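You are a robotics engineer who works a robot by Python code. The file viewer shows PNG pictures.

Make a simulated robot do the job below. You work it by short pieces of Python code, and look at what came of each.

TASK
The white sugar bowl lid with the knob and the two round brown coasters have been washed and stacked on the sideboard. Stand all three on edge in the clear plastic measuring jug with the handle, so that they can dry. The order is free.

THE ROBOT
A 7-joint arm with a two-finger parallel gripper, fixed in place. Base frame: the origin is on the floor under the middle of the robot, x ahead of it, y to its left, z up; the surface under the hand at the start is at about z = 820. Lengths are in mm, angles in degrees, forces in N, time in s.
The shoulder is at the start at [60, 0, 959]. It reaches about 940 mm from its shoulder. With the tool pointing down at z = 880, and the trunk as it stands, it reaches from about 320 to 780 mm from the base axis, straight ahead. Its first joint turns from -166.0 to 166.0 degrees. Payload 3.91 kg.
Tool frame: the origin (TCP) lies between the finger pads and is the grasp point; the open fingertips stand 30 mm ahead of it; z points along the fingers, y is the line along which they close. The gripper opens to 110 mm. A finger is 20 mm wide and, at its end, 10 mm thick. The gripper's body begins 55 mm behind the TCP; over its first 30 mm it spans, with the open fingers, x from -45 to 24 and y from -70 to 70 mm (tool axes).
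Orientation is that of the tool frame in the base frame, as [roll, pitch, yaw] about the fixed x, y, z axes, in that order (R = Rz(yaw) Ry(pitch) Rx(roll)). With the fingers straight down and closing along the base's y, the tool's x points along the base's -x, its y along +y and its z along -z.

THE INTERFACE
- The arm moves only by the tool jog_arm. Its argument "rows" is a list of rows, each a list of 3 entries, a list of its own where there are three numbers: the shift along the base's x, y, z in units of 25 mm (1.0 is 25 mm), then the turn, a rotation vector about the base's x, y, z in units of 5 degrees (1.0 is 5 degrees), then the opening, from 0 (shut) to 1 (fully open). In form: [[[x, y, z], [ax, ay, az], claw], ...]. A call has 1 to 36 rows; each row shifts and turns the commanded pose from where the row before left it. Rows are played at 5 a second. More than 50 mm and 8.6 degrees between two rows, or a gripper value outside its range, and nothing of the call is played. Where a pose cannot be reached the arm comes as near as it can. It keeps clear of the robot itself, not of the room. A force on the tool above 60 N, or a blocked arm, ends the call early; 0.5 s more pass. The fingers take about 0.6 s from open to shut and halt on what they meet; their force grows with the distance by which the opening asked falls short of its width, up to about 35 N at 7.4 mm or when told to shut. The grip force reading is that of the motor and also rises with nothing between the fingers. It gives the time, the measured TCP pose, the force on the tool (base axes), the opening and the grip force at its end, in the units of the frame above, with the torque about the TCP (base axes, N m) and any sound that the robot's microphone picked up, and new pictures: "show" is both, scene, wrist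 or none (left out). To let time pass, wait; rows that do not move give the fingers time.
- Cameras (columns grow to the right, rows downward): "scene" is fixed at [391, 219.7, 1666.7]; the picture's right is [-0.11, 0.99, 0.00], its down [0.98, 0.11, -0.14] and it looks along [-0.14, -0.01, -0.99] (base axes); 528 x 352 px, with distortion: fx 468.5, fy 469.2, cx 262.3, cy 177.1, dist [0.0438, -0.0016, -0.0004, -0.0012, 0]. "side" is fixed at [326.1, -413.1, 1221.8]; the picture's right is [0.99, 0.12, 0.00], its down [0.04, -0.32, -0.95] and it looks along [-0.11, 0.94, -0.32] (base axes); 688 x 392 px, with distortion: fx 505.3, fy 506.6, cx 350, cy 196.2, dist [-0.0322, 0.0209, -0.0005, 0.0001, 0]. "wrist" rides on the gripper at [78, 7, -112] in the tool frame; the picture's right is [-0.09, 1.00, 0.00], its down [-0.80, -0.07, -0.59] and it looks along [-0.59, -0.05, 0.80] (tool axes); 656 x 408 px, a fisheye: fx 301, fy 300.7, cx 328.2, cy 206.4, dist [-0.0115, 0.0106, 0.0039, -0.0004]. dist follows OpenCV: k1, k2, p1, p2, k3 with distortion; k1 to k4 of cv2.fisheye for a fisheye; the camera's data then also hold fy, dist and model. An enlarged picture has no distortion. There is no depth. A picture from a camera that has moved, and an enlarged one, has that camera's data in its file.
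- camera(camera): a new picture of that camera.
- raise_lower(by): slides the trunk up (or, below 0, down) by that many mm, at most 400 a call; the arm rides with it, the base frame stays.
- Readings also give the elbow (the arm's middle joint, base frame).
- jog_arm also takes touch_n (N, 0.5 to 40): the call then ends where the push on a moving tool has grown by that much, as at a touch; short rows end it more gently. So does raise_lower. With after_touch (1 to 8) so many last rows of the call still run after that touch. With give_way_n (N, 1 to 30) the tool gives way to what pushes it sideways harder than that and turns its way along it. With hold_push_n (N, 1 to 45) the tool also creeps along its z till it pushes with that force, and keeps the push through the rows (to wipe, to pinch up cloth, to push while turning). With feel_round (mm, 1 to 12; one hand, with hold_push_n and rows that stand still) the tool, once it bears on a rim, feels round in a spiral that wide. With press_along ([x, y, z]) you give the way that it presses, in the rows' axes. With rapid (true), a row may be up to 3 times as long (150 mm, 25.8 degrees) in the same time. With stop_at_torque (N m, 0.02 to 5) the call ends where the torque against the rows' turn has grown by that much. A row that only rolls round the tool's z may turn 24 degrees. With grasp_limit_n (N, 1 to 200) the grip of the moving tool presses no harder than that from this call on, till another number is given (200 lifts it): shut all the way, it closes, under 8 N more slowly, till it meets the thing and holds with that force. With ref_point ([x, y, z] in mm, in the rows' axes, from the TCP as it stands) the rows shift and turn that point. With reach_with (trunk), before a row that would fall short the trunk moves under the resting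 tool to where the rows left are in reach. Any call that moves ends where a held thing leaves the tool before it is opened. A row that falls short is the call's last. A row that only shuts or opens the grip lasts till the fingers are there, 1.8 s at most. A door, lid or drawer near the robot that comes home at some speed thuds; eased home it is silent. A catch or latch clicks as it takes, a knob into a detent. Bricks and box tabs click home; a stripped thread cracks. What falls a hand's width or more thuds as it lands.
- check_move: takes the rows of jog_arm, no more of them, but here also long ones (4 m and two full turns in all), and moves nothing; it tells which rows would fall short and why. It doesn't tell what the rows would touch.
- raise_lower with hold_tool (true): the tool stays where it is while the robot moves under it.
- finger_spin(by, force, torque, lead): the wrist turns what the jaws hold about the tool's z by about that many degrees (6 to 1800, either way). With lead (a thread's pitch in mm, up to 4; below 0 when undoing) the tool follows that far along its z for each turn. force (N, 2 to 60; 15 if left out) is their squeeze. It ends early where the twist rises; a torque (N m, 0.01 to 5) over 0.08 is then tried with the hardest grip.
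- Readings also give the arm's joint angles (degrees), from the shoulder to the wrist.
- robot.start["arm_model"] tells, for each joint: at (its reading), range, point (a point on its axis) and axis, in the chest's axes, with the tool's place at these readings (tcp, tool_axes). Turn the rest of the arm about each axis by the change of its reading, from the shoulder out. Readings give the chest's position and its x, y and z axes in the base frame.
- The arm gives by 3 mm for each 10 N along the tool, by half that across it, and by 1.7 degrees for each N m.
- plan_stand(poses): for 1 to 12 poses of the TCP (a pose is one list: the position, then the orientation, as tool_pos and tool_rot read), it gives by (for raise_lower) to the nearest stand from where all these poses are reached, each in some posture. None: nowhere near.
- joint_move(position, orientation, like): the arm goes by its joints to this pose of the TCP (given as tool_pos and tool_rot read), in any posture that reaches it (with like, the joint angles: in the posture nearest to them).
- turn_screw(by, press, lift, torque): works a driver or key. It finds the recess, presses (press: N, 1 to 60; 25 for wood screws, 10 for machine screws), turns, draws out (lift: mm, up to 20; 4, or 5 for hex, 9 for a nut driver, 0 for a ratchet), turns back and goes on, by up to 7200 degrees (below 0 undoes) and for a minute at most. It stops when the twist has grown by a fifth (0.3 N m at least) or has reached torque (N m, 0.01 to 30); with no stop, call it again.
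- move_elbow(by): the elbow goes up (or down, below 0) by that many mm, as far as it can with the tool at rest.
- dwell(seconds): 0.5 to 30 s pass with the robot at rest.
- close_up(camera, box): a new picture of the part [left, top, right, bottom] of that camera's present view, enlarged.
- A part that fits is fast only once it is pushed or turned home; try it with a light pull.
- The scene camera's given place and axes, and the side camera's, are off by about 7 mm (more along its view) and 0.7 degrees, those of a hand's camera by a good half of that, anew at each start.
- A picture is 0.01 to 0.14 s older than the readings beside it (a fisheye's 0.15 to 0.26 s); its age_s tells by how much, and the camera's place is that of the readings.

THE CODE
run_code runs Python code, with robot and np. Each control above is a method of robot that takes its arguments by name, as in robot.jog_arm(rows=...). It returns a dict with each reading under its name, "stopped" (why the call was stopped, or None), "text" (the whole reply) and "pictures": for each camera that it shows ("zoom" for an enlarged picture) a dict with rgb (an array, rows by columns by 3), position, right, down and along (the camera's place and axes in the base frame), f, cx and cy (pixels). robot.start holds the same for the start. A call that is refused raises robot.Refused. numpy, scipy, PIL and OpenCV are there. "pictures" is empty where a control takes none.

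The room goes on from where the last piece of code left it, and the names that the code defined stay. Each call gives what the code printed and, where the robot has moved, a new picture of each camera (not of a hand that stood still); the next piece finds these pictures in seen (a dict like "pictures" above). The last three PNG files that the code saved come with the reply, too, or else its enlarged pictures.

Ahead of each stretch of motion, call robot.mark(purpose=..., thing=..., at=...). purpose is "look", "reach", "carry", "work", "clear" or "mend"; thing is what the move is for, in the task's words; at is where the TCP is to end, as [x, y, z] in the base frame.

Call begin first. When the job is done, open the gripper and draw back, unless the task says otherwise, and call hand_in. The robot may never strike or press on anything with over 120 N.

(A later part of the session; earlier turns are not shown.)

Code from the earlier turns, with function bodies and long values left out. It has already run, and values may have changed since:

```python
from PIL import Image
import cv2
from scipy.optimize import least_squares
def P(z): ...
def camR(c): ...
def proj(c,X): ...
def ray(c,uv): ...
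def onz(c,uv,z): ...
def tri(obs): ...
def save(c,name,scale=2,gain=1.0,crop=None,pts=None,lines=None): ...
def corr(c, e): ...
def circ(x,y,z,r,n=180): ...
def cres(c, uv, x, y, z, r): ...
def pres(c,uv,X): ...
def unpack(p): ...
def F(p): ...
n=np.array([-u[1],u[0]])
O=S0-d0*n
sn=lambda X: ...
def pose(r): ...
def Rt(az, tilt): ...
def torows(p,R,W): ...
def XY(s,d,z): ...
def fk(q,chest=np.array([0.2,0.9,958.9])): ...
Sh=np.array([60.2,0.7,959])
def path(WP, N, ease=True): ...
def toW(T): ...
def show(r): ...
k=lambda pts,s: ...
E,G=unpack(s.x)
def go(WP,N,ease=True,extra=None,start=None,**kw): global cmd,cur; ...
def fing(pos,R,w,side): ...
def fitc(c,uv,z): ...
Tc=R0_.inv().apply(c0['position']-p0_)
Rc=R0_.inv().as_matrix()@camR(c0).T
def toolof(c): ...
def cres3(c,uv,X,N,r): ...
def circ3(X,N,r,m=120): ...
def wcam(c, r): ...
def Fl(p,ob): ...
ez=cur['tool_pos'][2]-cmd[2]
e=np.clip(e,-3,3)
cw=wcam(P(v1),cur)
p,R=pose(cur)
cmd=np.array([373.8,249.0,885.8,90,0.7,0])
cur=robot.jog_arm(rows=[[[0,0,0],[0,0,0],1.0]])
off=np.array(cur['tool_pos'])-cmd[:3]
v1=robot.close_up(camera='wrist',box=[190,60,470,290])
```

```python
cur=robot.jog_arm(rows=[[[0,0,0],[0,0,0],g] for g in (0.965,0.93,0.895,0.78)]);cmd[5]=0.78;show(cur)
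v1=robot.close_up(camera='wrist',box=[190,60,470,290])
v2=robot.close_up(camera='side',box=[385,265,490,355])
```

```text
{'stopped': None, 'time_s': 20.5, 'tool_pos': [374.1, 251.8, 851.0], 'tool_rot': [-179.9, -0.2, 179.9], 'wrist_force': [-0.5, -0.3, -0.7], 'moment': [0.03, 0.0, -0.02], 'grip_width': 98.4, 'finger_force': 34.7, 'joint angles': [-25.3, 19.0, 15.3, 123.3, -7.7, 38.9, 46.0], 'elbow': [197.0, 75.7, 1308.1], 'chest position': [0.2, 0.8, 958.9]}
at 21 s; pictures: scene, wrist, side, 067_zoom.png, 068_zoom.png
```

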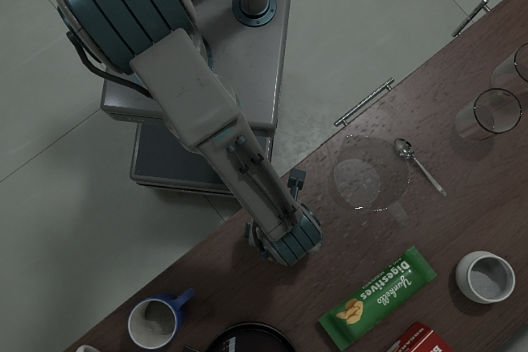

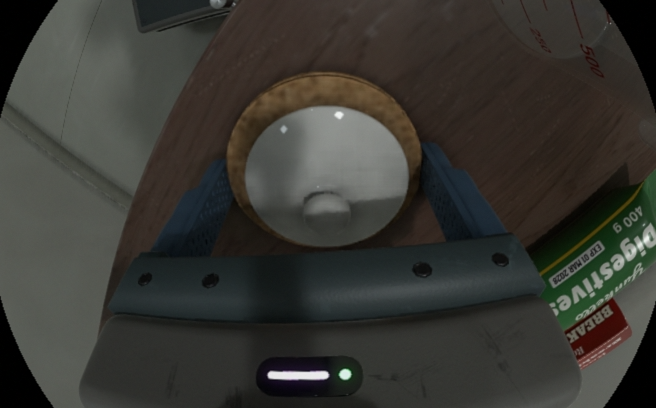

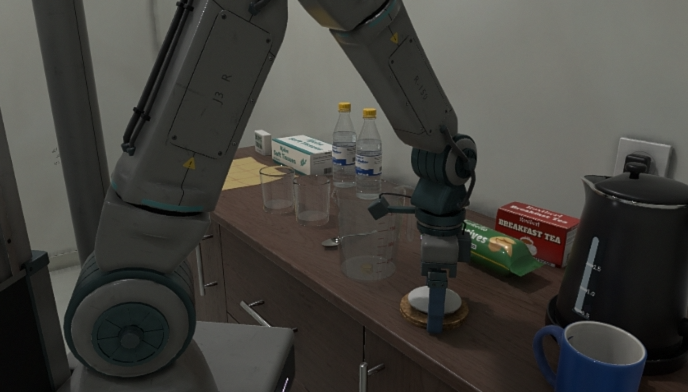

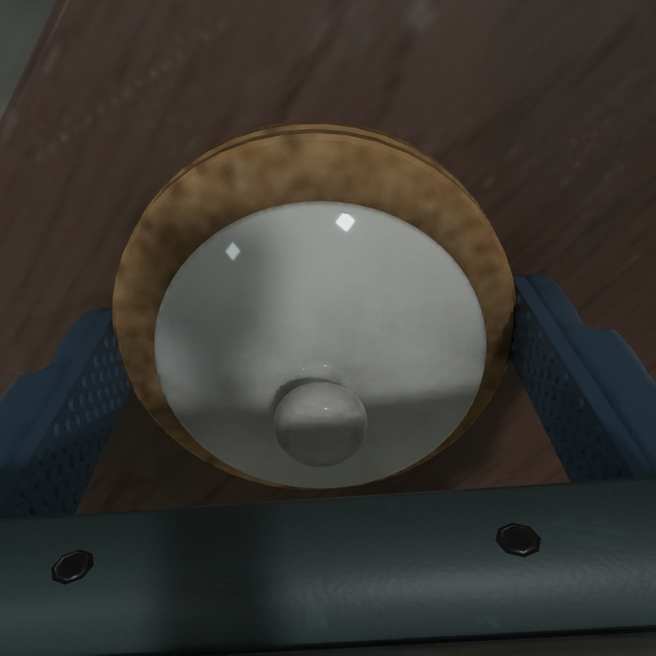

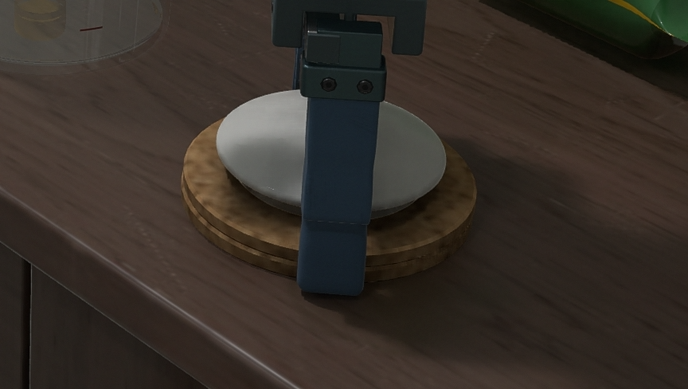

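```python
robot.mark(purpose='carry',thing='the stack of coasters and lid, to overhang the sideboard edge',at=[float(v) for v in XY(125,15,851.5)])
go([[374,246,852.7,89.5,-0.3,.78],[388,188,852.9,82.5,-0.3,.78],[*XY(125,17,852.9),75,-0.3,.78]],14)
print(sn(cur['tool_pos']))
y7=robot.close_up(camera='wrist',box=[190,20,470,290])
y8=robot.close_up(camera='side',box=[400,300,540,391])
cw=wcam(P(y7),cur)
save(P(y7),'a.png',1.5,1.6,lines=[proj(cw,[XY(s_,d,819) for s_ in np.linspace(20,200,12)]) for d in(2,)]+[proj(cw,circ(*cur['tool_pos'][:2],cur['tool_pos'][2]-20.1,49.5))])
save(P(y8),'b.png',2,1.8)
```

```text
{'stopped': None, 'time_s': 23.7, 'tool_pos': [404.1, 120.5, 852.5], 'tool_rot': [-180.0, 0.0, 165.2], 'wrist_force': [0.2, 0.1, 0.8], 'moment': [0.03, -0.01, 0.01], 'grip_width': 98.4, 'finger_force': 34.1, 'joint angles': [-11.6, 14.3, 8.5, 129.9, -3.5, 36.1, 37.5], 'elbow': [184.5, 30.7, 1317.7], 'chest position': [0.3, 0.8, 958.9]}
cmd [404.93 121.82 852.9   75.    -0.3    0.78]
[125.35  15.48 852.5 ]
at 24 s; pictures: scene, wrist, side, a.png, b.png
```

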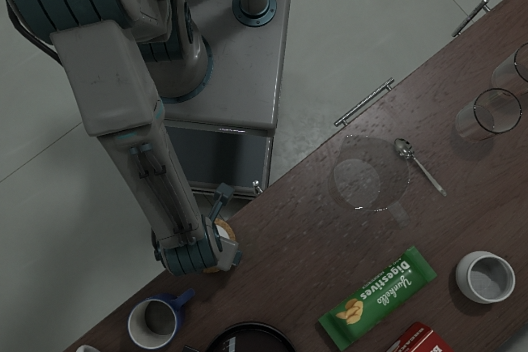

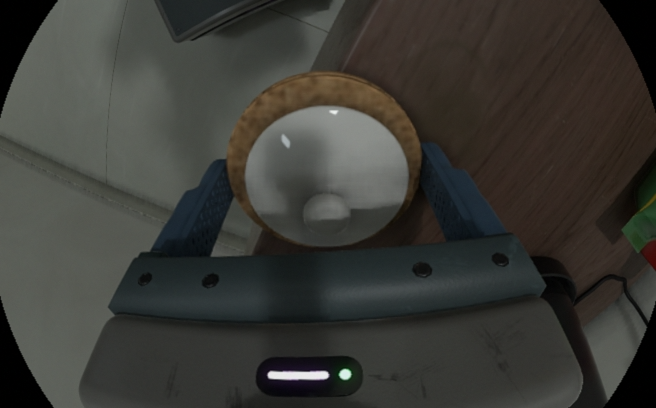

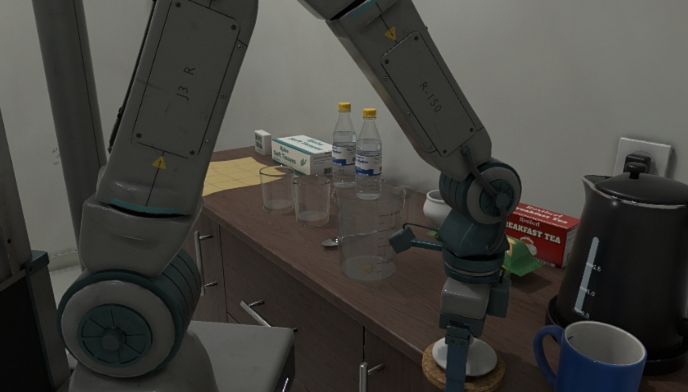

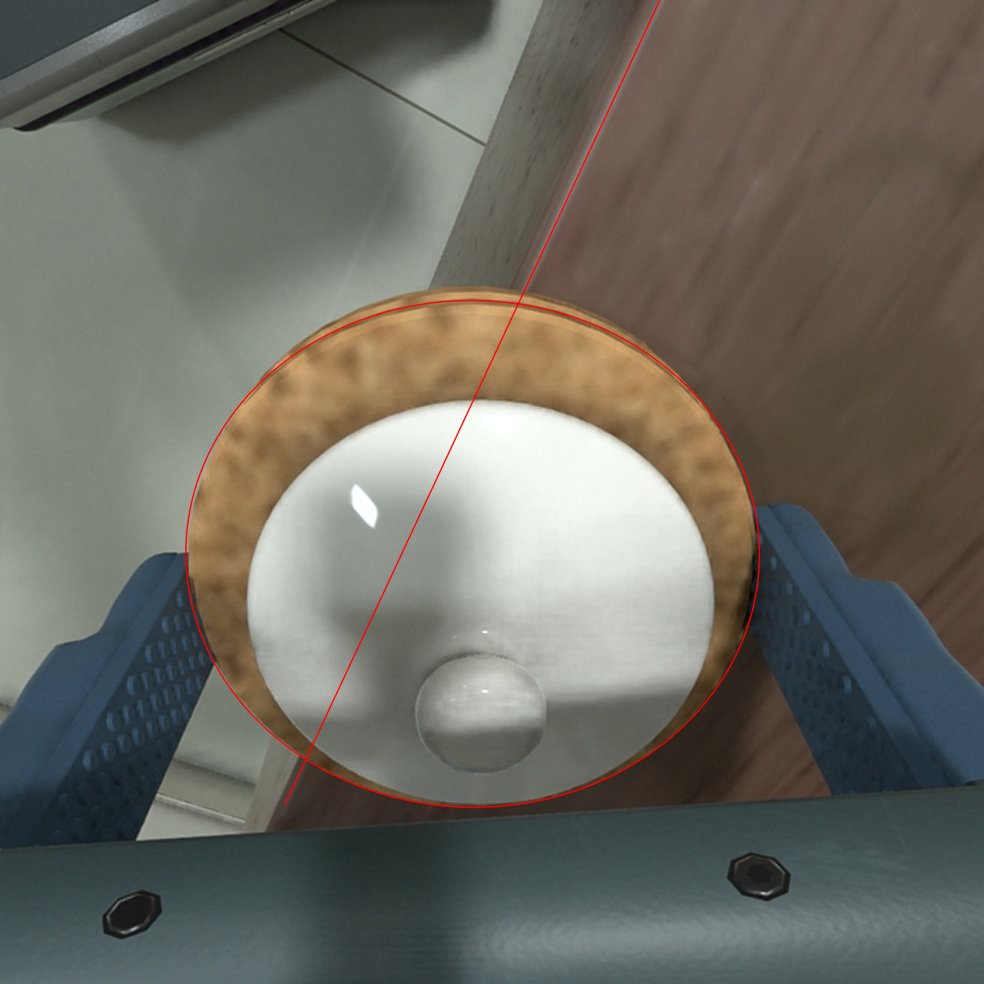

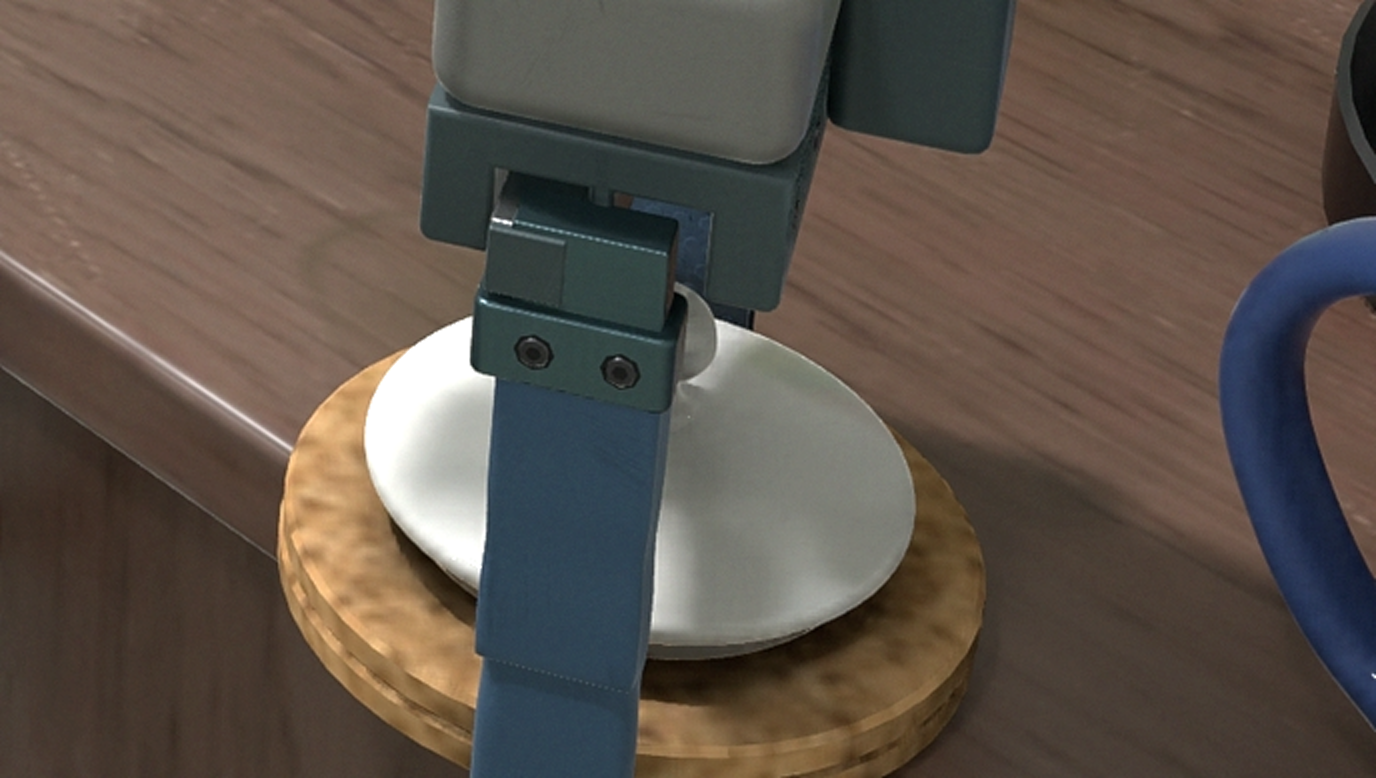

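```python
def tcam(c):
    d=dict(c);d['position']=Tc.copy();d['right'],d['down'],d['along']=Rc.T;return corr(d,E['wrist'])
v1b=robot.close_up(camera='wrist',box=[190,60,470,290])
A=P(v1)['rgb'];B=P(v1b)['rgb']
im=np.vstack([A[110:230,180:450],B[110:230,180:450]])
im=cv2.resize(np.clip(im*2.0,0,255).astype(np.uint8),None,fx=4,fy=4,interpolation=cv2.INTER_CUBIC);Image.fromarray(im).save('a.png')
def lidedge(img,c0,rr,angs):
    out=[];f=img.astype(float);g=f[...,2]
    from scipy.ndimage import map_coordinates,gaussian_filter1d
    for a in np.radians(angs):
        t=np.arange(rr[0],rr[1],0.25);v=map_coordinates(g,[c0[1]+t*np.sin(a),c0[0]+t*np.cos(a)],order=1)
        i=np.argmin(gaussian_filter1d(v,4,order=1));out.append((c0[0]+t[i]*np.cos(a),c0[1]+t[i]*np.sin(a)))
    return out
for vv in (v1,v1b):
    uv=lidedge(P(vv)['rgb'],(320,345),(130,180),np.r_[np.arange(130,411,10)]);c=tcam(P(vv))
    f=least_squares(lambda p:cres3(c,uv,p,np.array([0,0,1.]),38.9),[0,0,10],loss='soft_l1',f_scale=.1);print(f.x,np.abs(f.fun).max())
```

```text
[-0.79  1.2  11.08] 1.851632126167117
[-0.79  1.19 11.12] 0.2652511969371902
at 24 s; pictures: a.png
```

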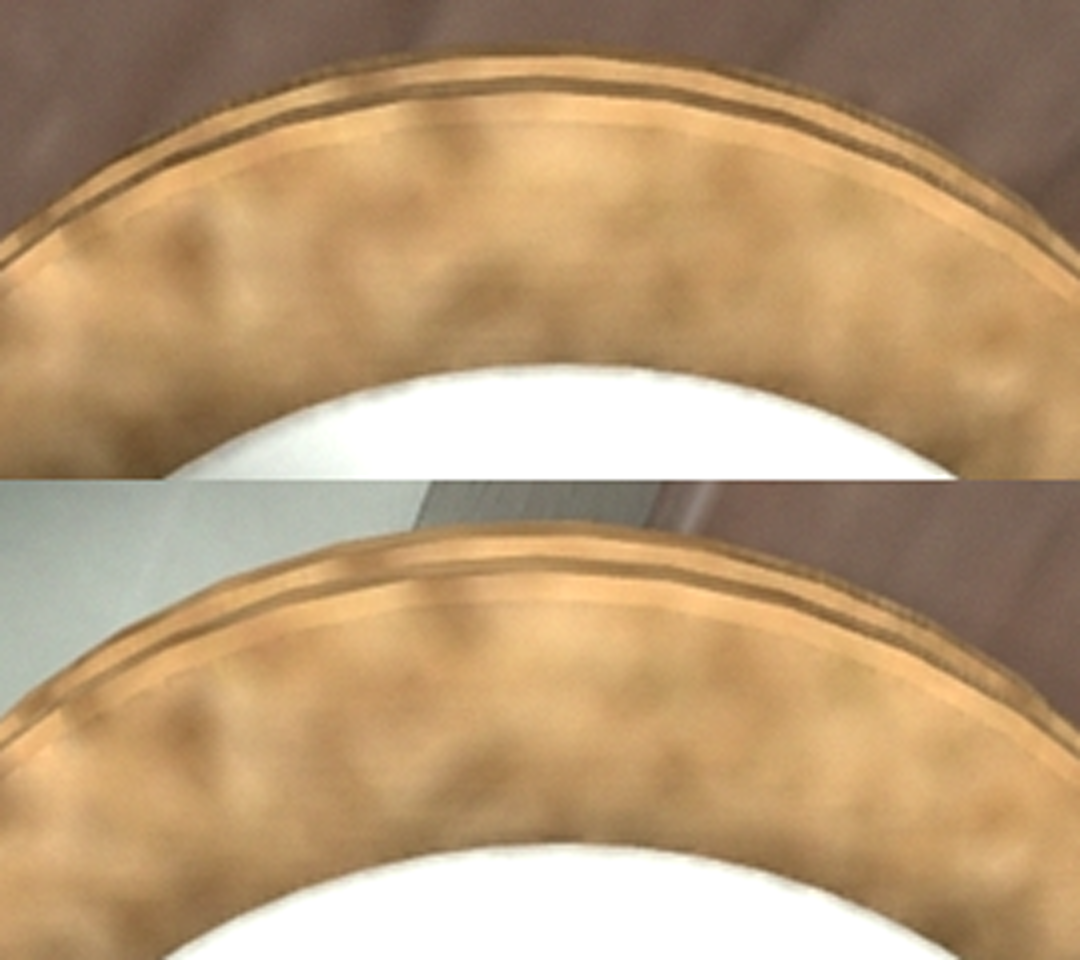

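```python
az=75;a=Rt(az,90).as_matrix()[:,2];xt=Rt(az,90).as_matrix()[:,0]
c=XY(125.3,14.2,0)
def fromtip(ta,tz,tilt,w,e=0):
    # pose from the place of the outer/lower fingertip
    M=Rt(az,tilt).as_matrix();T=c+ta*a+e*xt+[0,0,tz]-30*M[:,2]+w/2*M[:,1]
    return [*T,az,tilt,w/110]
SW=[fromtip(-55,821,0,110),fromtip(-56,834,4,110),fromtip(-60,838,20,110),fromtip(-63,830,45,108,2),fromtip(-65,816,70,90,4),fromtip(-64,808,84,66,5),fromtip(-56,807.5,89,54,5),fromtip(-40,808.5,90,50,5)]
T=path(SW,20)
def stackdist(X):
    r=np.hypot(*(X[:,:2]-c[:2]).T);z=X[:,2];o=[]
    for R_,z0,z1 in[(49.5,820,831),(41,831,843),(30,831,847),(20,831,850),(13,831,871)]:
        o.append(np.hypot(np.maximum(r-R_,0),np.maximum(np.maximum(z-z1,z0-z),0)))
    return np.min(o)
def handpts(x):
    w=x[5]*110;L=[[i,s*(w/2+j),kk] for i in(-10,0,10) for s in(-1,1) for j in(0,11) for kk in np.linspace(-55,30,18)]
    B=[[i,j,kk] for i in(-45,24) for j in np.linspace(-70,70,9) for kk in(-55,-100)]+[[95,j,-115] for j in(-10,25)]
    return Rt(x[3],x[4]).apply(L)+x[:3],Rt(x[3],x[4]).apply(B)+x[:3]
def tabledist(X):
    d=(X[:,:2]-O)@n;return np.min(np.hypot(np.maximum(2-d,0),np.maximum(X[:,2]-820,0)))
for x in T:
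    Fg,Bd=handpts(x);Wc=x[:3]-205*Rt(x[3],x[4]).as_matrix()[:,2]
    print(np.round(x,1),round(stackdist(Fg),1),round(tabledist(Fg),1),round(stackdist(Bd)),round(tabledist(Bd)),round(np.linalg.norm(Wc-Sh)))
print(robot.check_move(rows=torows(cmd[:3],Rt(cmd[3],cmd[4]),toW(T)))['text'])
```

```text
[403.  119.  856.2  75.    0.9   1. ] 5.3 7.1 42 91 375
[402.6 117.7 863.4  75.    2.5   1. ] 6.1 15.9 49 97 373
[402.1 115.6 869.9  75.    5.    1. ] 8.0 24.8 55 102 369
[401.2 112.2 876.   75.    8.9   1. ] 10.4 34.8 61 105 363
[400.  107.4 881.5  75.   14.1   1. ] 12.2 38.5 68 107 354
[398.4 101.7 885.   75.   20.    1. ] 12.6 39.1 73 107 343
[396.4  95.5 886.8  75.   26.2   1. ] 12.4 39.0 78 105 332
[393.9  88.6 888.3  75.   33.    1. ] 12.6 39.1 83 103 322
[391.2  81.1 889.2  75.   40.1   1. ] 13.1 39.3 90 102 313
[388.5  73.2 889.2  75.   47.2   1. ] 13.7 39.7 95 101 306
[385.6  64.6 885.6  75.   54.1   0.9] 14.6 39.9 96 99 302
[382.7  56.  879.3  75.   60.8   0.9] 15.3 40.4 96 97 301
[380.2  48.5 872.   75.   67.1   0.8] 15.9 41.0 97 96 303
[378.1  42.4 864.5  75.   72.9   0.8] 16.7 41.2 98 96 307
[376.1  36.8 855.3  75.   78.    0.7] 18.7 42.0 99 96 313
[375.   33.8 846.6  75.   82.6   0.6] 19.3 41.4 100 96 321
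[375.3  34.9 838.9  75.   86.8   0.5] 17.0 37.8 98 93 327
[376.4  39.3 834.7  75.   89.2   0.5] 13.6 32.8 93 89 331
[378.4  46.7 833.7  75.   89.8   0.5] 11.8 25.9 86 82 330
[380.2  53.3 833.5  75.   90.    0.5] 11.5 19.9 79 76 329
every row is in reach
at 24 s; pictures: scene, wrist, side
```

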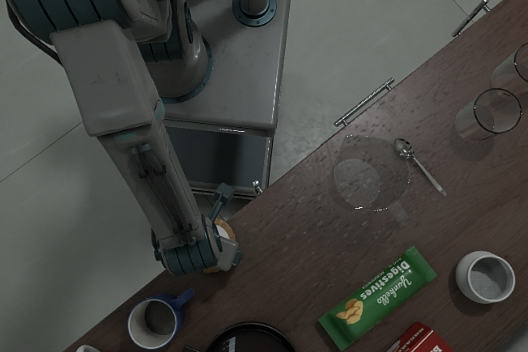

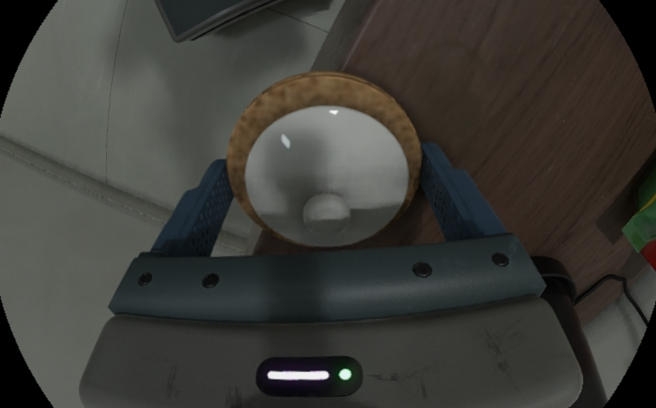

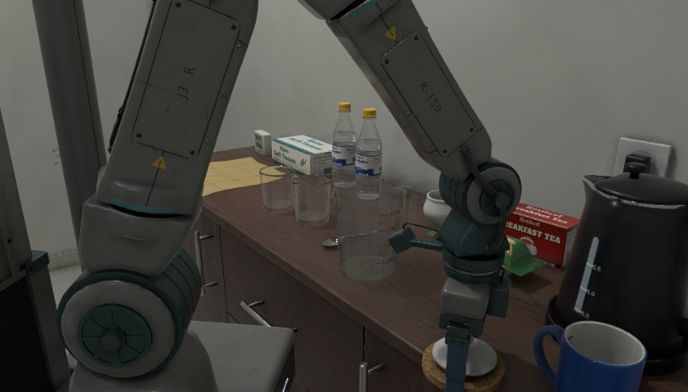

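```python
go([[*XY(125,15.7,851.2),75,-0.3,.78]],2)
robot.mark(purpose='clear',thing='the stack of coasters and lid at the edge',at=[float(v) for v in cmd[:3]])
cur=robot.jog_arm(rows=[[[0,0,0],[0,0,0],g] for g in (0.92,1.0)]);cmd[5]=1;show(cur);print(sn(cur['tool_pos']))
v1=robot.close_up(camera='wrist',box=[190,60,470,290])
y8=robot.close_up(camera='side',box=[400,300,540,391])
uv=lidedge(P(v1)['rgb'],(320,345),(130,180),np.r_[np.arange(130,411,10)]);cc=wcam(P(v1),cur)
f=least_squares(lambda p:cres3(cc,uv,p,np.array([0,0,1.]),38.9),[404,120,841],loss='soft_l1',f_scale=.1);print(f.x,sn(f.x))
```

```text
{'stopped': None, 'time_s': 24.3, 'tool_pos': [403.9, 119.8, 851.5], 'tool_rot': [179.9, 0.0, 165.2], 'wrist_force': [0.8, 2.1, 3.9], 'moment': [-0.01, 0.05, 0.02], 'grip_width': 98.5, 'finger_force': 34.7, 'joint angles': [-11.5, 14.2, 8.5, 130.2, -3.4, 35.8, 37.3], 'elbow': [187.3, 29.0, 1323.8], 'chest position': [0.2, 0.8, 958.9]}
cmd [404.01 120.91 851.2   75.    -0.3    0.78]
{'stopped': None, 'time_s': 25.3, 'tool_pos': [403.8, 119.8, 851.2], 'tool_rot': [-179.5, 0.1, 165.1], 'wrist_force': [-0.2, -0.3, 0.4], 'moment': [0.01, 0.02, -0.02], 'grip_width': 109.9, 'finger_force': 0.1, 'joint angles': [-11.9, 14.3, 8.3, 130.1, -4.0, 36.0, 38.1], 'elbow': [187.3, 31.4, 1318.5], 'chest position': [0.2, 0.8, 958.9]}
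[125.63  14.77 851.2 ]
[404.91 120.38 840.12] [126.    15.97 840.12]
at 25 s; pictures: scene, wrist, side, 079_zoom.png, 080_zoom.png
```

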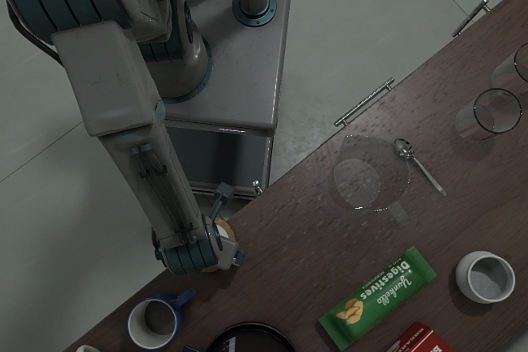

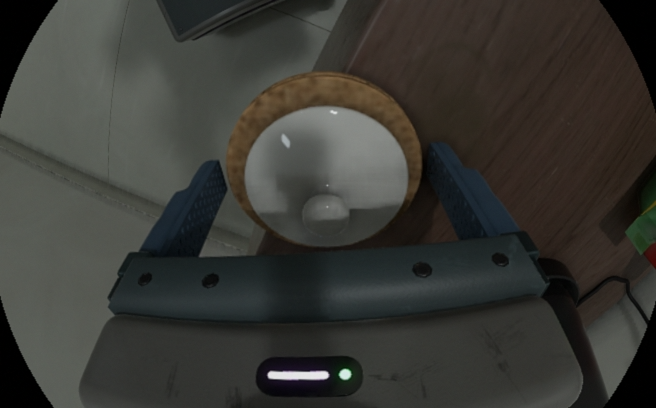

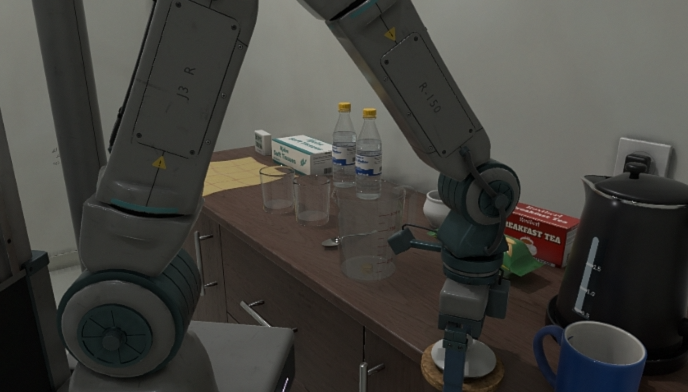

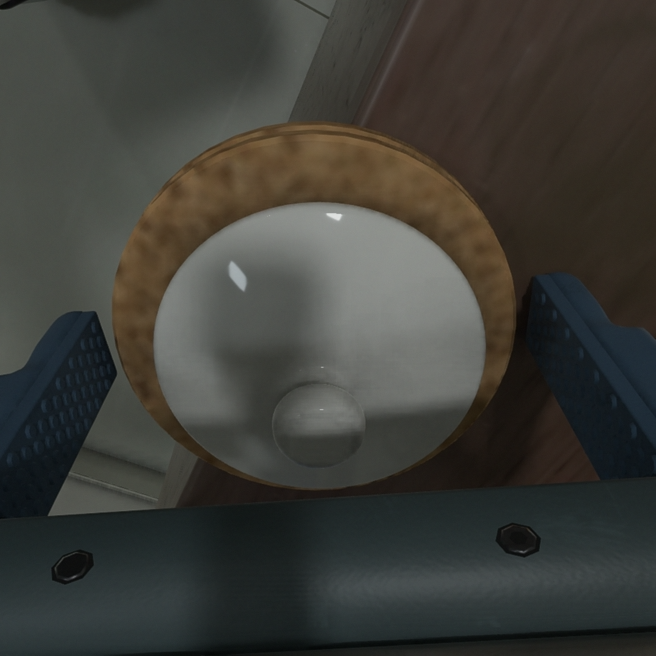

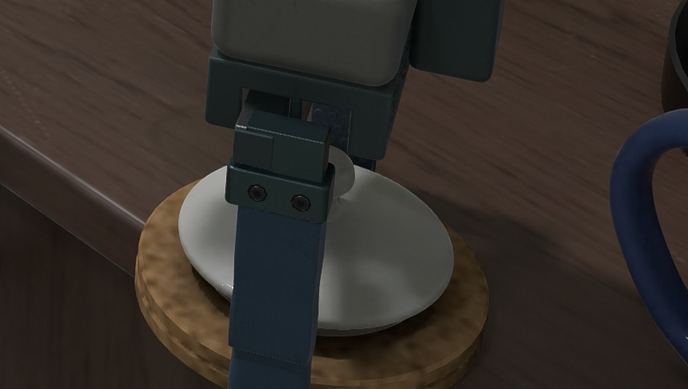

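```python
c=XY(125.6,14.6,0)
SW=[fromtip(-54.7,835,2,110),fromtip(-59,842,18,110),fromtip(-65,833,45,108,2),fromtip(-67,816,70,92,4),fromtip(-66,807,84,68,5),fromtip(-57,806.5,89,56,5),fromtip(-40,808.5,90,50,5)]
robot.mark(purpose='reach',thing='the overhanging rim of the two coasters and the lid',at=[float(v) for v in fromtip(-21,808.5,90,50,5)[:3]])
go(SW,23)
v1=robot.close_up(camera='wrist',box=[220,40,440,260])
v2=robot.close_up(camera='scene',box=[160,195,260,295])
```

```text
{'stopped': None, 'time_s': 30.2, 'tool_pos': [380.3, 52.8, 832.9], 'tool_rot': [90.3, 0.3, 165.1], 'wrist_force': [0.1, -0.2, -0.4], 'moment': [-0.03, -0.02, 0.0], 'grip_width': 51.2, 'finger_force': 0.1, 'joint angles': [38.4, 48.6, 10.0, 138.6, 73.9, 80.7, -94.5], 'elbow': [309.4, -185.6, 1181.5], 'chest position': [0.3, 0.7, 958.9]}
cmd [380.71  53.38 833.5   75.    90.     0.45]
at 30 s; pictures: scene, wrist, side, 083_zoom.png, 084_zoom.png
```

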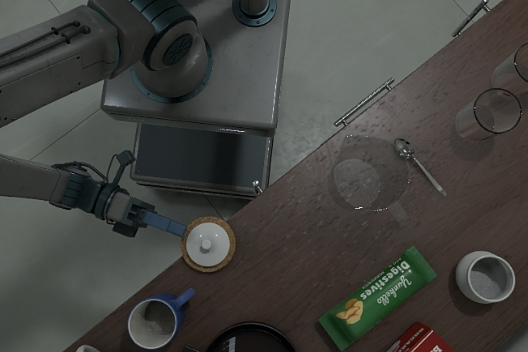

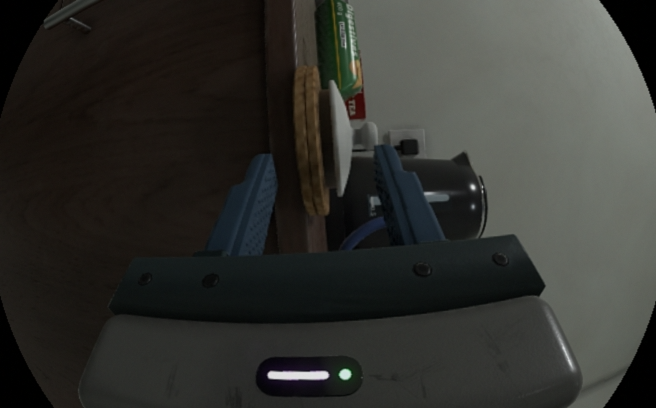

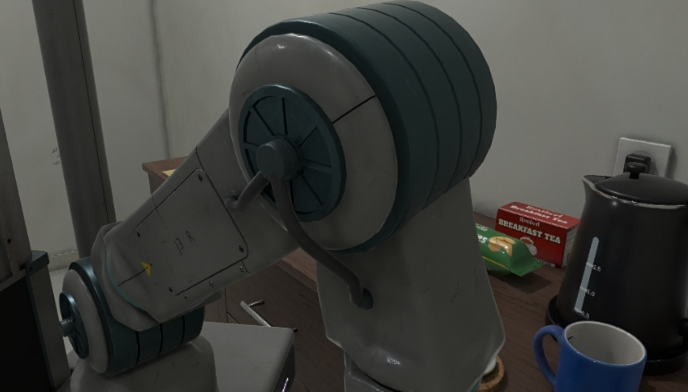

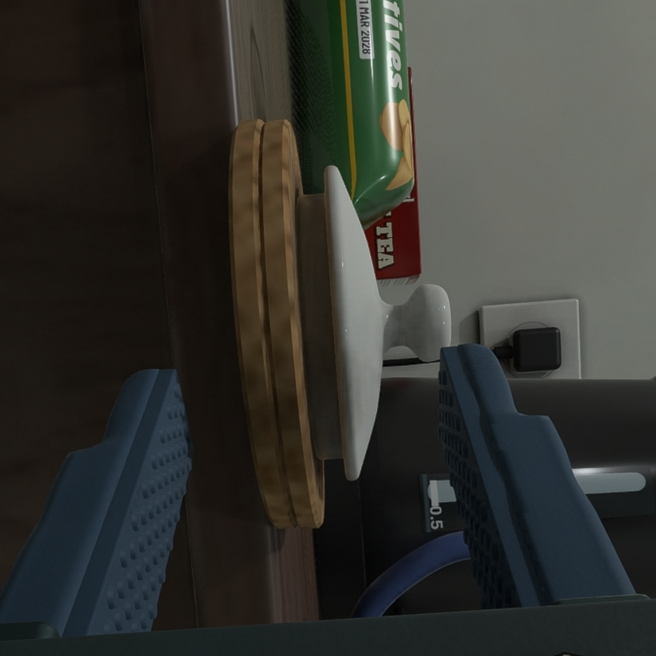

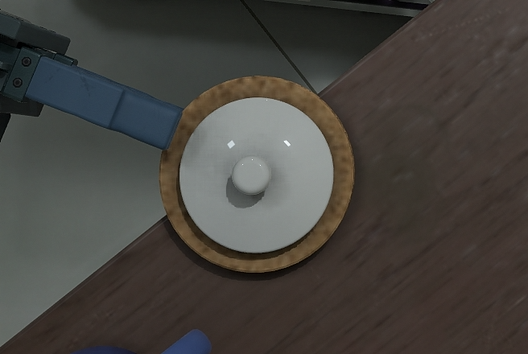

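```python
cw=wcam(P(v1),cur);c3=corr(P(v2),E['scene'])
cc_,_=fitc(c3,[(160.5,174),(354.5,174),(257,76),(257,271.5)],831);ll,_=fitc(c3,[(179.5,174),(333.5,174),(256,97),(256,252.5)],840.7)
print(cc_,sn(cc_),ll,sn(ll))
print('edge',[sn(x) for x in onz(c3,[(166,214),(319,95),(0,348),(440,0)],818)])
p,R=pose(cur)
ft=R.apply([[10,30,30],[-10,30,30]])+p;print(ft,onz(c3,[(182,108),(167,149)],863),[sn(x) for x in ft])
# profile: intersect with vertical plane through lid axis facing the camera
ax_=np.r_[ll[:2],0];v=ax_-cw['position'];v[2]=0;v/=np.linalg.norm(v);w_=np.cross(v,[0,0,1])
def prof(uv):
    d=ray(cw,uv);t=((ax_-cw['position'])@v)/(d@v);X=cw['position']+d*t[:,None];return np.c_[(X-ax_)@w_,X[:,2]]
print(prof([(331,166),(338,172),(357,217),(374,268),(382,298),(381,380),(375,420),(359,474),(352,480),(451,322),(432,284),(433,362),(310,194),(328,459),(248,120),(285,528)]))
save(P(v1),'a.png',3,1.8,crop=[200,100,480,540],lines=[proj(cw,circ(*cc_[:2],z,49.5)) for z in(820,831)])
```

```text
[403.63 121.66  49.52] [124.2   15.96  49.52] [404.16 122.33  38.9 ] [124.09  16.81  38.9 ]
edge [array([175.3 ,   2.44, 818.  ]), array([ 75.72,   2.97, 818.  ]), array([282.66,   3.85, 818.  ]), array([ -4.69,   3.02, 818.  ])]
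[[378.24  84.55 862.69]
 [397.57  79.41 862.79]] [[375.79  84.05 863.  ]
 [396.57  79.43 863.  ]] [array([132.58, -28.21, 862.69]), array([149.86, -18.14, 862.79])]
[[-39.79 839.54]
 [-38.31 841.14]
 [-27.68 845.1 ]
 [-15.41 848.59]
 [ -8.07 850.19]
 [ 12.2  848.85]
 [ 22.34 846.74]
 [ 36.28 841.75]
 [ 37.77 839.81]
 [ -0.99 867.16]
 [-10.54 862.77]
 [  8.59 862.28]
 [-33.83 833.99]
 [ 31.75 833.87]
 [-51.57 820.38]
 [ 49.7  821.04]]
at 30 s; pictures: a.png
```

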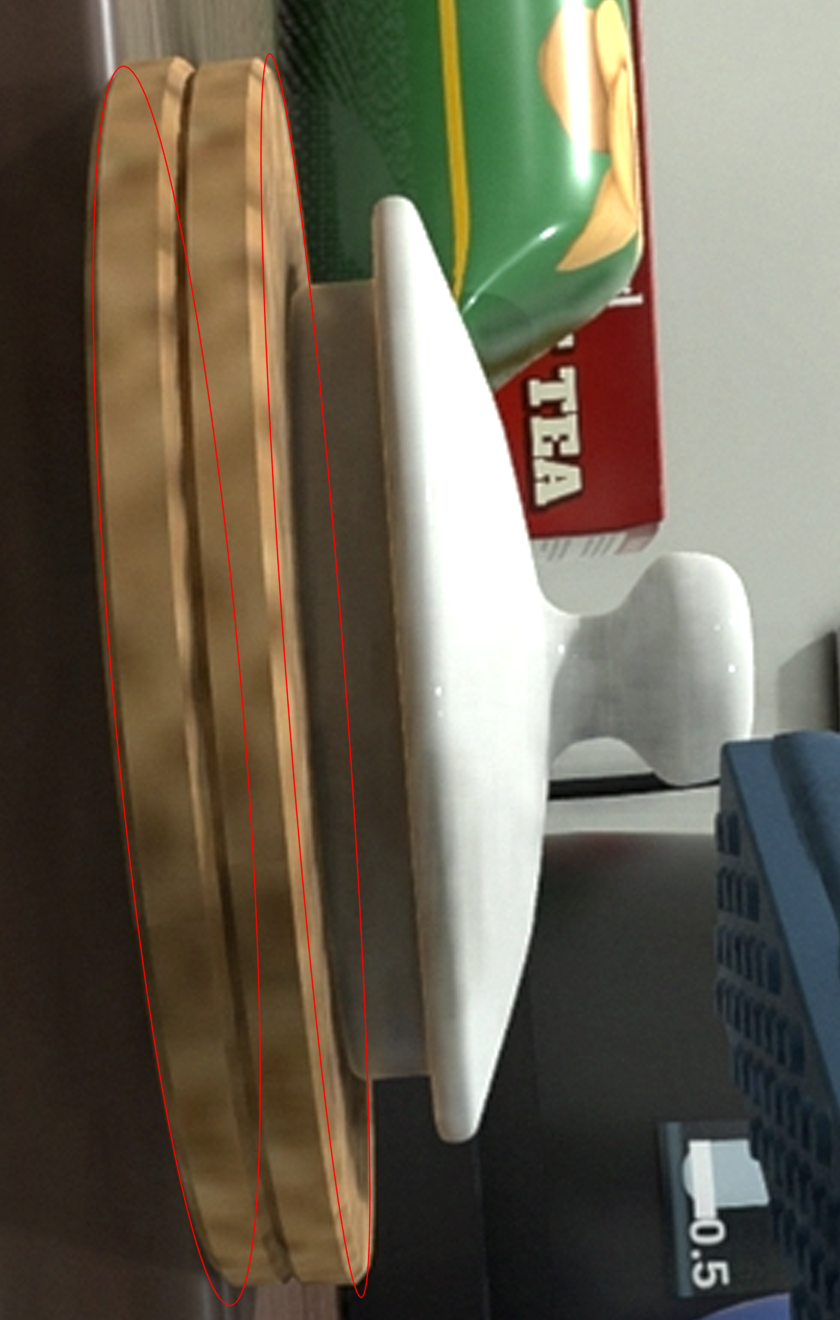

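```python
tg=cmd[:3]+20.5*a;tg[2]=834.3
go([[*tg,75,90.2,42/110]],6,touch_n=4)
p,R=pose(cur);print([sn(x) for x in R.apply([[10,-21,30],[-10,-21,30]])+p])
if cur['stopped'] is None:
    cur=robot.jog_arm(rows=[[[0,0,0],[0,0,0],g/110] for g in (35,30,26,22,0)]);cmd[5]=0;show(cur)
u1=robot.close_up(camera='wrist',box=[220,50,440,270])
u2=robot.close_up(camera='scene',box=[160,195,260,295])
```

```text
{'stopped': None, 'time_s': 32.0, 'tool_pos': [385.8, 72.0, 833.8], 'tool_rot': [89.6, 0.1, 165.1], 'wrist_force': [0.4, 0.5, 0.2], 'moment': [-0.02, 0.0, -0.03], 'grip_width': 41.1, 'finger_force': 0.1, 'joint angles': [36.7, 49.1, 12.1, 139.2, 77.3, 79.7, -95.3], 'elbow': [314.8, -181.2, 1178.9], 'chest position': [0.2, 0.7, 958.9]}
cmd [386.02  73.19 834.3   75.    90.2    0.38]
[array([123.03, -10.68, 812.99]), array([140.31,  -0.61, 813.03])]
{'stopped': None, 'time_s': 38.4, 'tool_pos': [385.9, 72.0, 833.5], 'tool_rot': [89.5, 0.1, 165.1], 'wrist_force': [-0.2, 0.2, -0.3], 'moment': [0.04, -0.08, 0.0], 'grip_width': 24.0, 'finger_force': 34.9, 'joint angles': [36.7, 49.3, 12.1, 139.1, 77.3, 79.8, -95.4], 'elbow': [314.7, -179.3, 1179.2], 'chest position': [0.2, 0.7, 958.9]}
at 38 s; pictures: scene, wrist, side, 088_zoom.png, 089_zoom.png
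```

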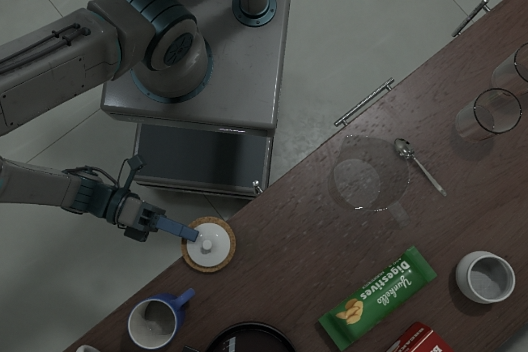

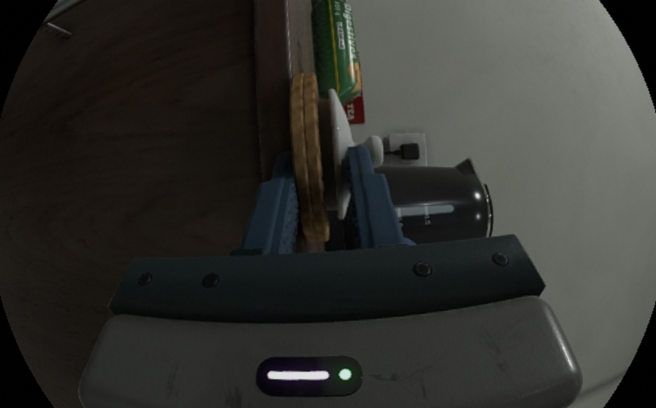

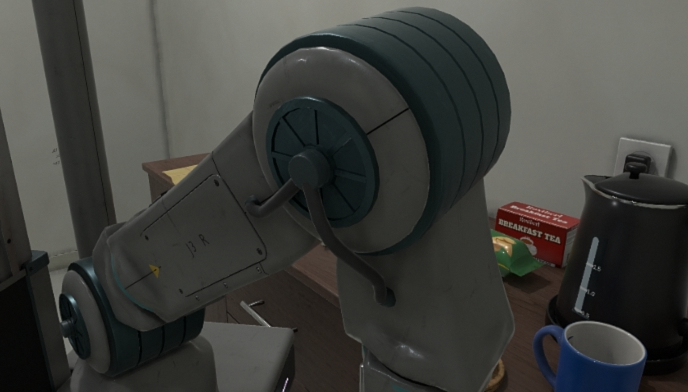

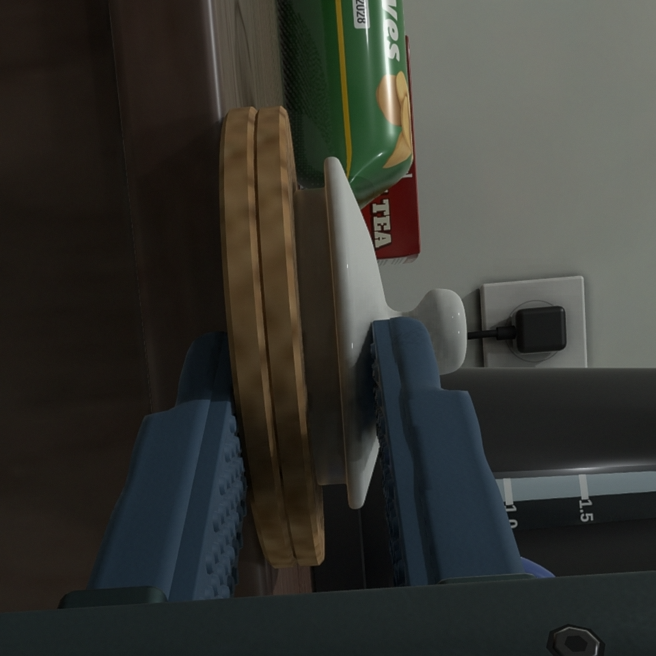

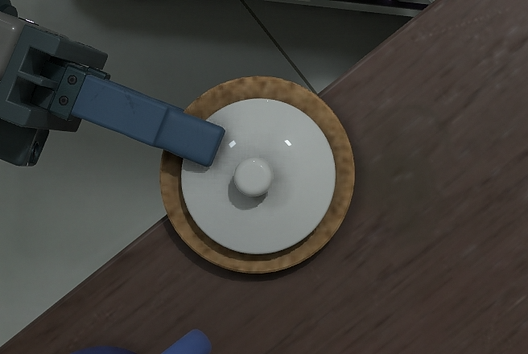

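```python
robot.mark(purpose='carry',thing='the lid and both coasters, into the measuring jug',at=[260,375,927])
go([[387,74.5,843,75,90,0],[397,96,862,75,87,0]],6)
u3=robot.close_up(camera='wrist',box=[220,50,440,270])
A=P(u1)['rgb'];B=P(u3)['rgb']
ov=np.dstack([A[...,0],B[...,0],B[...,0]]);save({'rgb':ov},'a.png',2,1.8,crop=[150,80,520,600]);save(P(u3),'b.png',1,1.5)
```

```text
{'stopped': None, 'time_s': 40.0, 'tool_pos': [396.2, 95.0, 860.7], 'tool_rot': [92.9, 0.0, 165.1], 'wrist_force': [0.1, -0.3, -1.1], 'moment': [-0.01, 0.01, 0.0], 'grip_width': 23.8, 'finger_force': 35.1, 'joint angles': [33.8, 41.9, 14.6, 141.2, 82.3, 77.1, -90.8], 'elbow': [296.7, -149.5, 1218.1], 'chest position': [0.2, 0.8, 958.9]}
cmd [397.  96. 862.  75.  87.   0.]
at 40 s; pictures: scene, wrist, side, a.png, b.png
```

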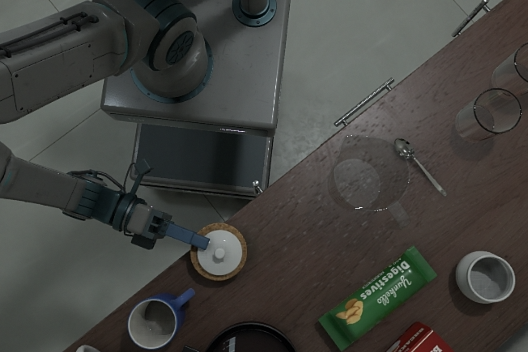

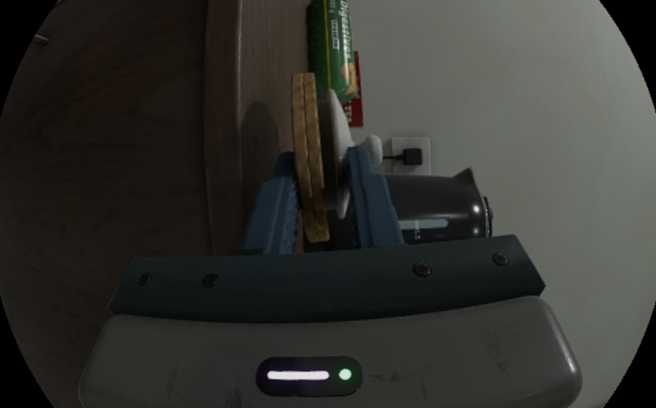

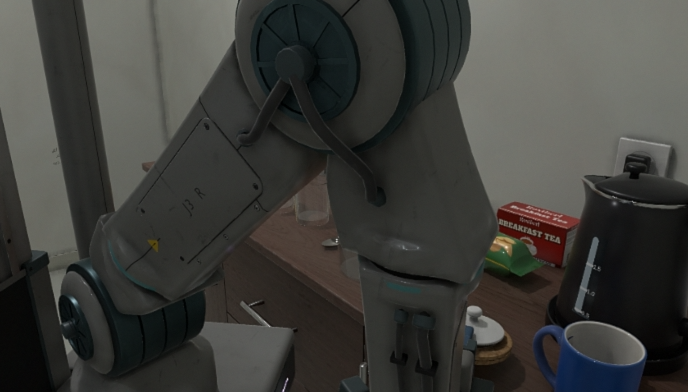

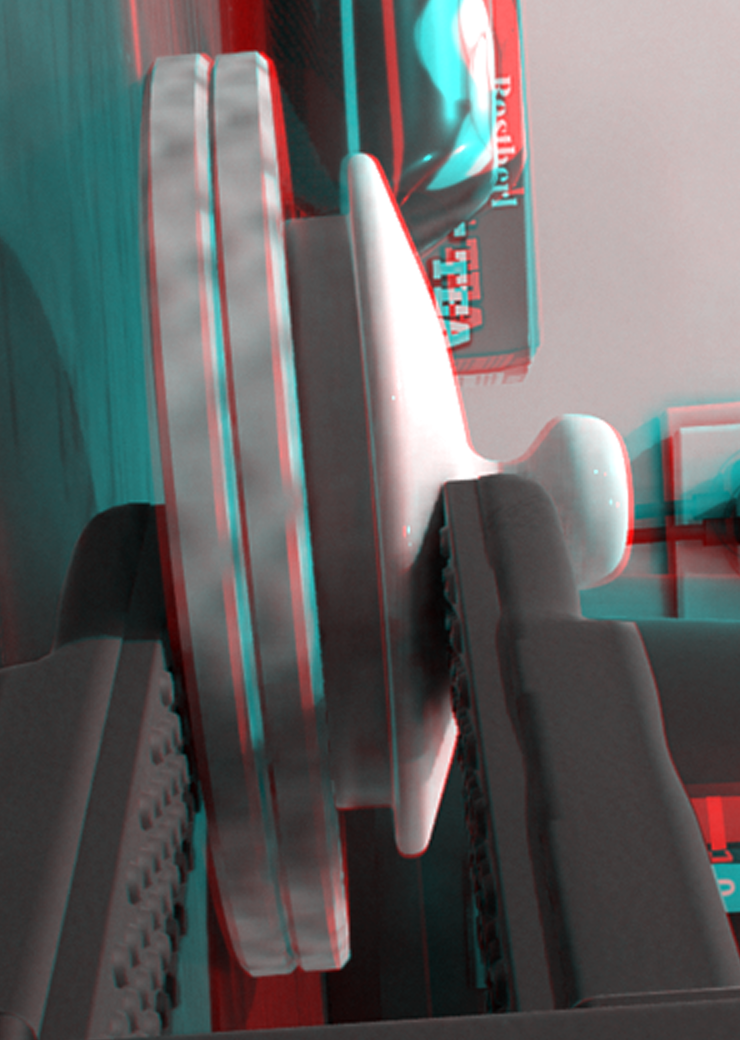

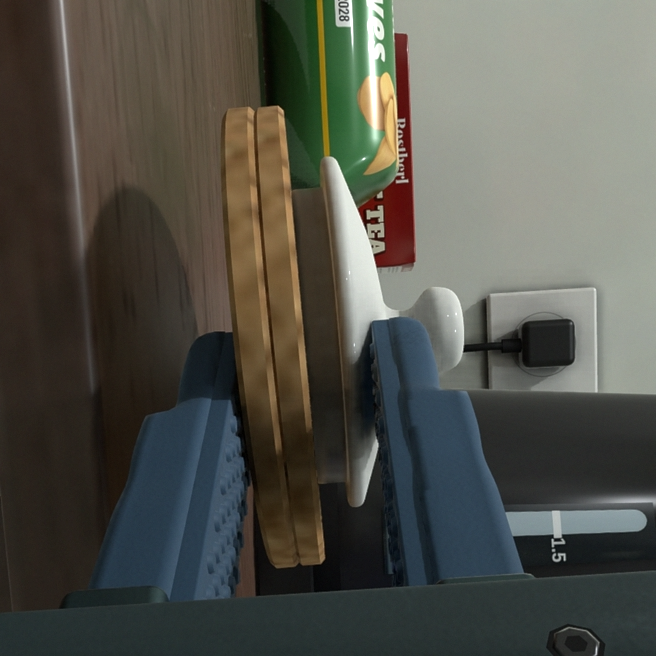

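```python
PC=np.array([-6.2,-7.0,51.0]);J=np.array([264.0,376.4])
Rd=Rt(75,0);top=np.r_[J+1.5*a[:2],965+49.5+14]-Rd.apply(PC);print(top)
WP=[[412,125,893,75,72,0],[414,170,948,75,48,0],[390,238,1020,75,22,0],[330,318,1084,75,5,0],[top[0]+8,top[1]-9,top[2]+9,75,0.3,0],[*top,75,0,0]]
T=path([cmd]+WP,24)
for x in T:
    R=Rt(x[3],x[4]);X=R.apply(circ3(PC,np.array([0,1.,0]),49.5))+x[:3]
    dj=np.min(np.hypot(np.maximum(np.hypot(*(X[:,:2]-J).T)-59,0),np.maximum(X[:,2]-965,0)))
    dh=np.min(np.hypot(np.maximum(np.hypot(*(X[:,:2]-J-[56,50]).T)-25,0),np.maximum(X[:,2]-965,0)))
    print(np.round(x[:5],1),round(X[:,2].min()),round(dj),round(dh),np.round(sn(X.mean(0))[:2]),round(np.linalg.norm(x[:3]-205*R.as_matrix()[:,2]-Sh)))
ck=robot.check_move(rows=torows(cmd[:3],Rt(cmd[3],cmd[4]),toW(T)));print(ck['text'],np.abs(np.diff(T[:,4])).max())
```

```text
[ 260.21  386.22 1079.5 ]
[399.3  99.3 865.3  75.   85.3] 850 169 223 [117.  43.] 312
[402.6 104.1 870.3  75.   82.9] 851 167 220 [116.  49.] 311
[406.6 110.4 876.9  75.   79.6] 852 165 216 [115.  55.] 310
[410.3 118.  885.2  75.   75.7] 854 162 212 [113.  62.] 309
[412.2 126.9 895.2  75.   71. ] 856 158 206 [109.  68.] 308
[412.9 136.8 907.   75.   65.6] 859 152 201 [103.  74.] 309
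[413.5 147.5 920.5  75.   59.6] 864 147 195 [98. 79.] 315
[413.9 159.4 935.3  75.   53.2] 870 141 189 [91. 84.] 327
[413.9 172.8 951.2  75.   46.8] 877 134 182 [84. 90.] 343
[411.4 187.6 968.   75.   40.2] 887 125 173 [74. 95.] 362
[405.8 203.6 985.6  75.   33.6] 898 113 163 [61. 98.] 384
[ 398.3  220.6 1003.2   75.    27.4] 911 99 151 [ 47. 100.] 408
[ 390.   238.1 1020.1   75.    22. ] 924 84 138 [ 31. 102.] 431
[ 379.8  256.  1038.1   75.    17.1] 940 67 124 [ 13. 104.] 455
[ 366.8  274.2 1056.7   75.    12.7] 957 52 110 [ -7. 104.] 478
[ 352.3  292.2 1072.2   75.     8.9] 972 41 98 [-28. 104.] 498
[ 337.5  309.4 1081.8   75.     6.1] 981 32 87 [-50. 103.] 513
[ 322.8  325.7 1085.    75.     4.2] 984 24 76 [-71. 103.] 522
[ 306.6  341.2 1086.6   75.     2.7] 986 21 67 [-93. 101.] 529
[ 291.3  355.1 1087.7   75.     1.6] 987 22 60 [-113.   99.] 535
[ 278.8  366.6 1088.3   75.     0.8] 988 23 55 [-129.   98.] 539
[ 269.7  375.6 1088.5   75.     0.4] 988 23 52 [-142.   97.] 543
[ 263.9  382.  1085.    75.     0.1] 985 20 48 [-150.   98.] 544
[ 260.2  386.2 1079.5   75.    -0. ] 979 14 44 [-156.   98.] 543
every row is in reach 6.571900629441743
at 42 s; pictures: scene, wrist, side
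```

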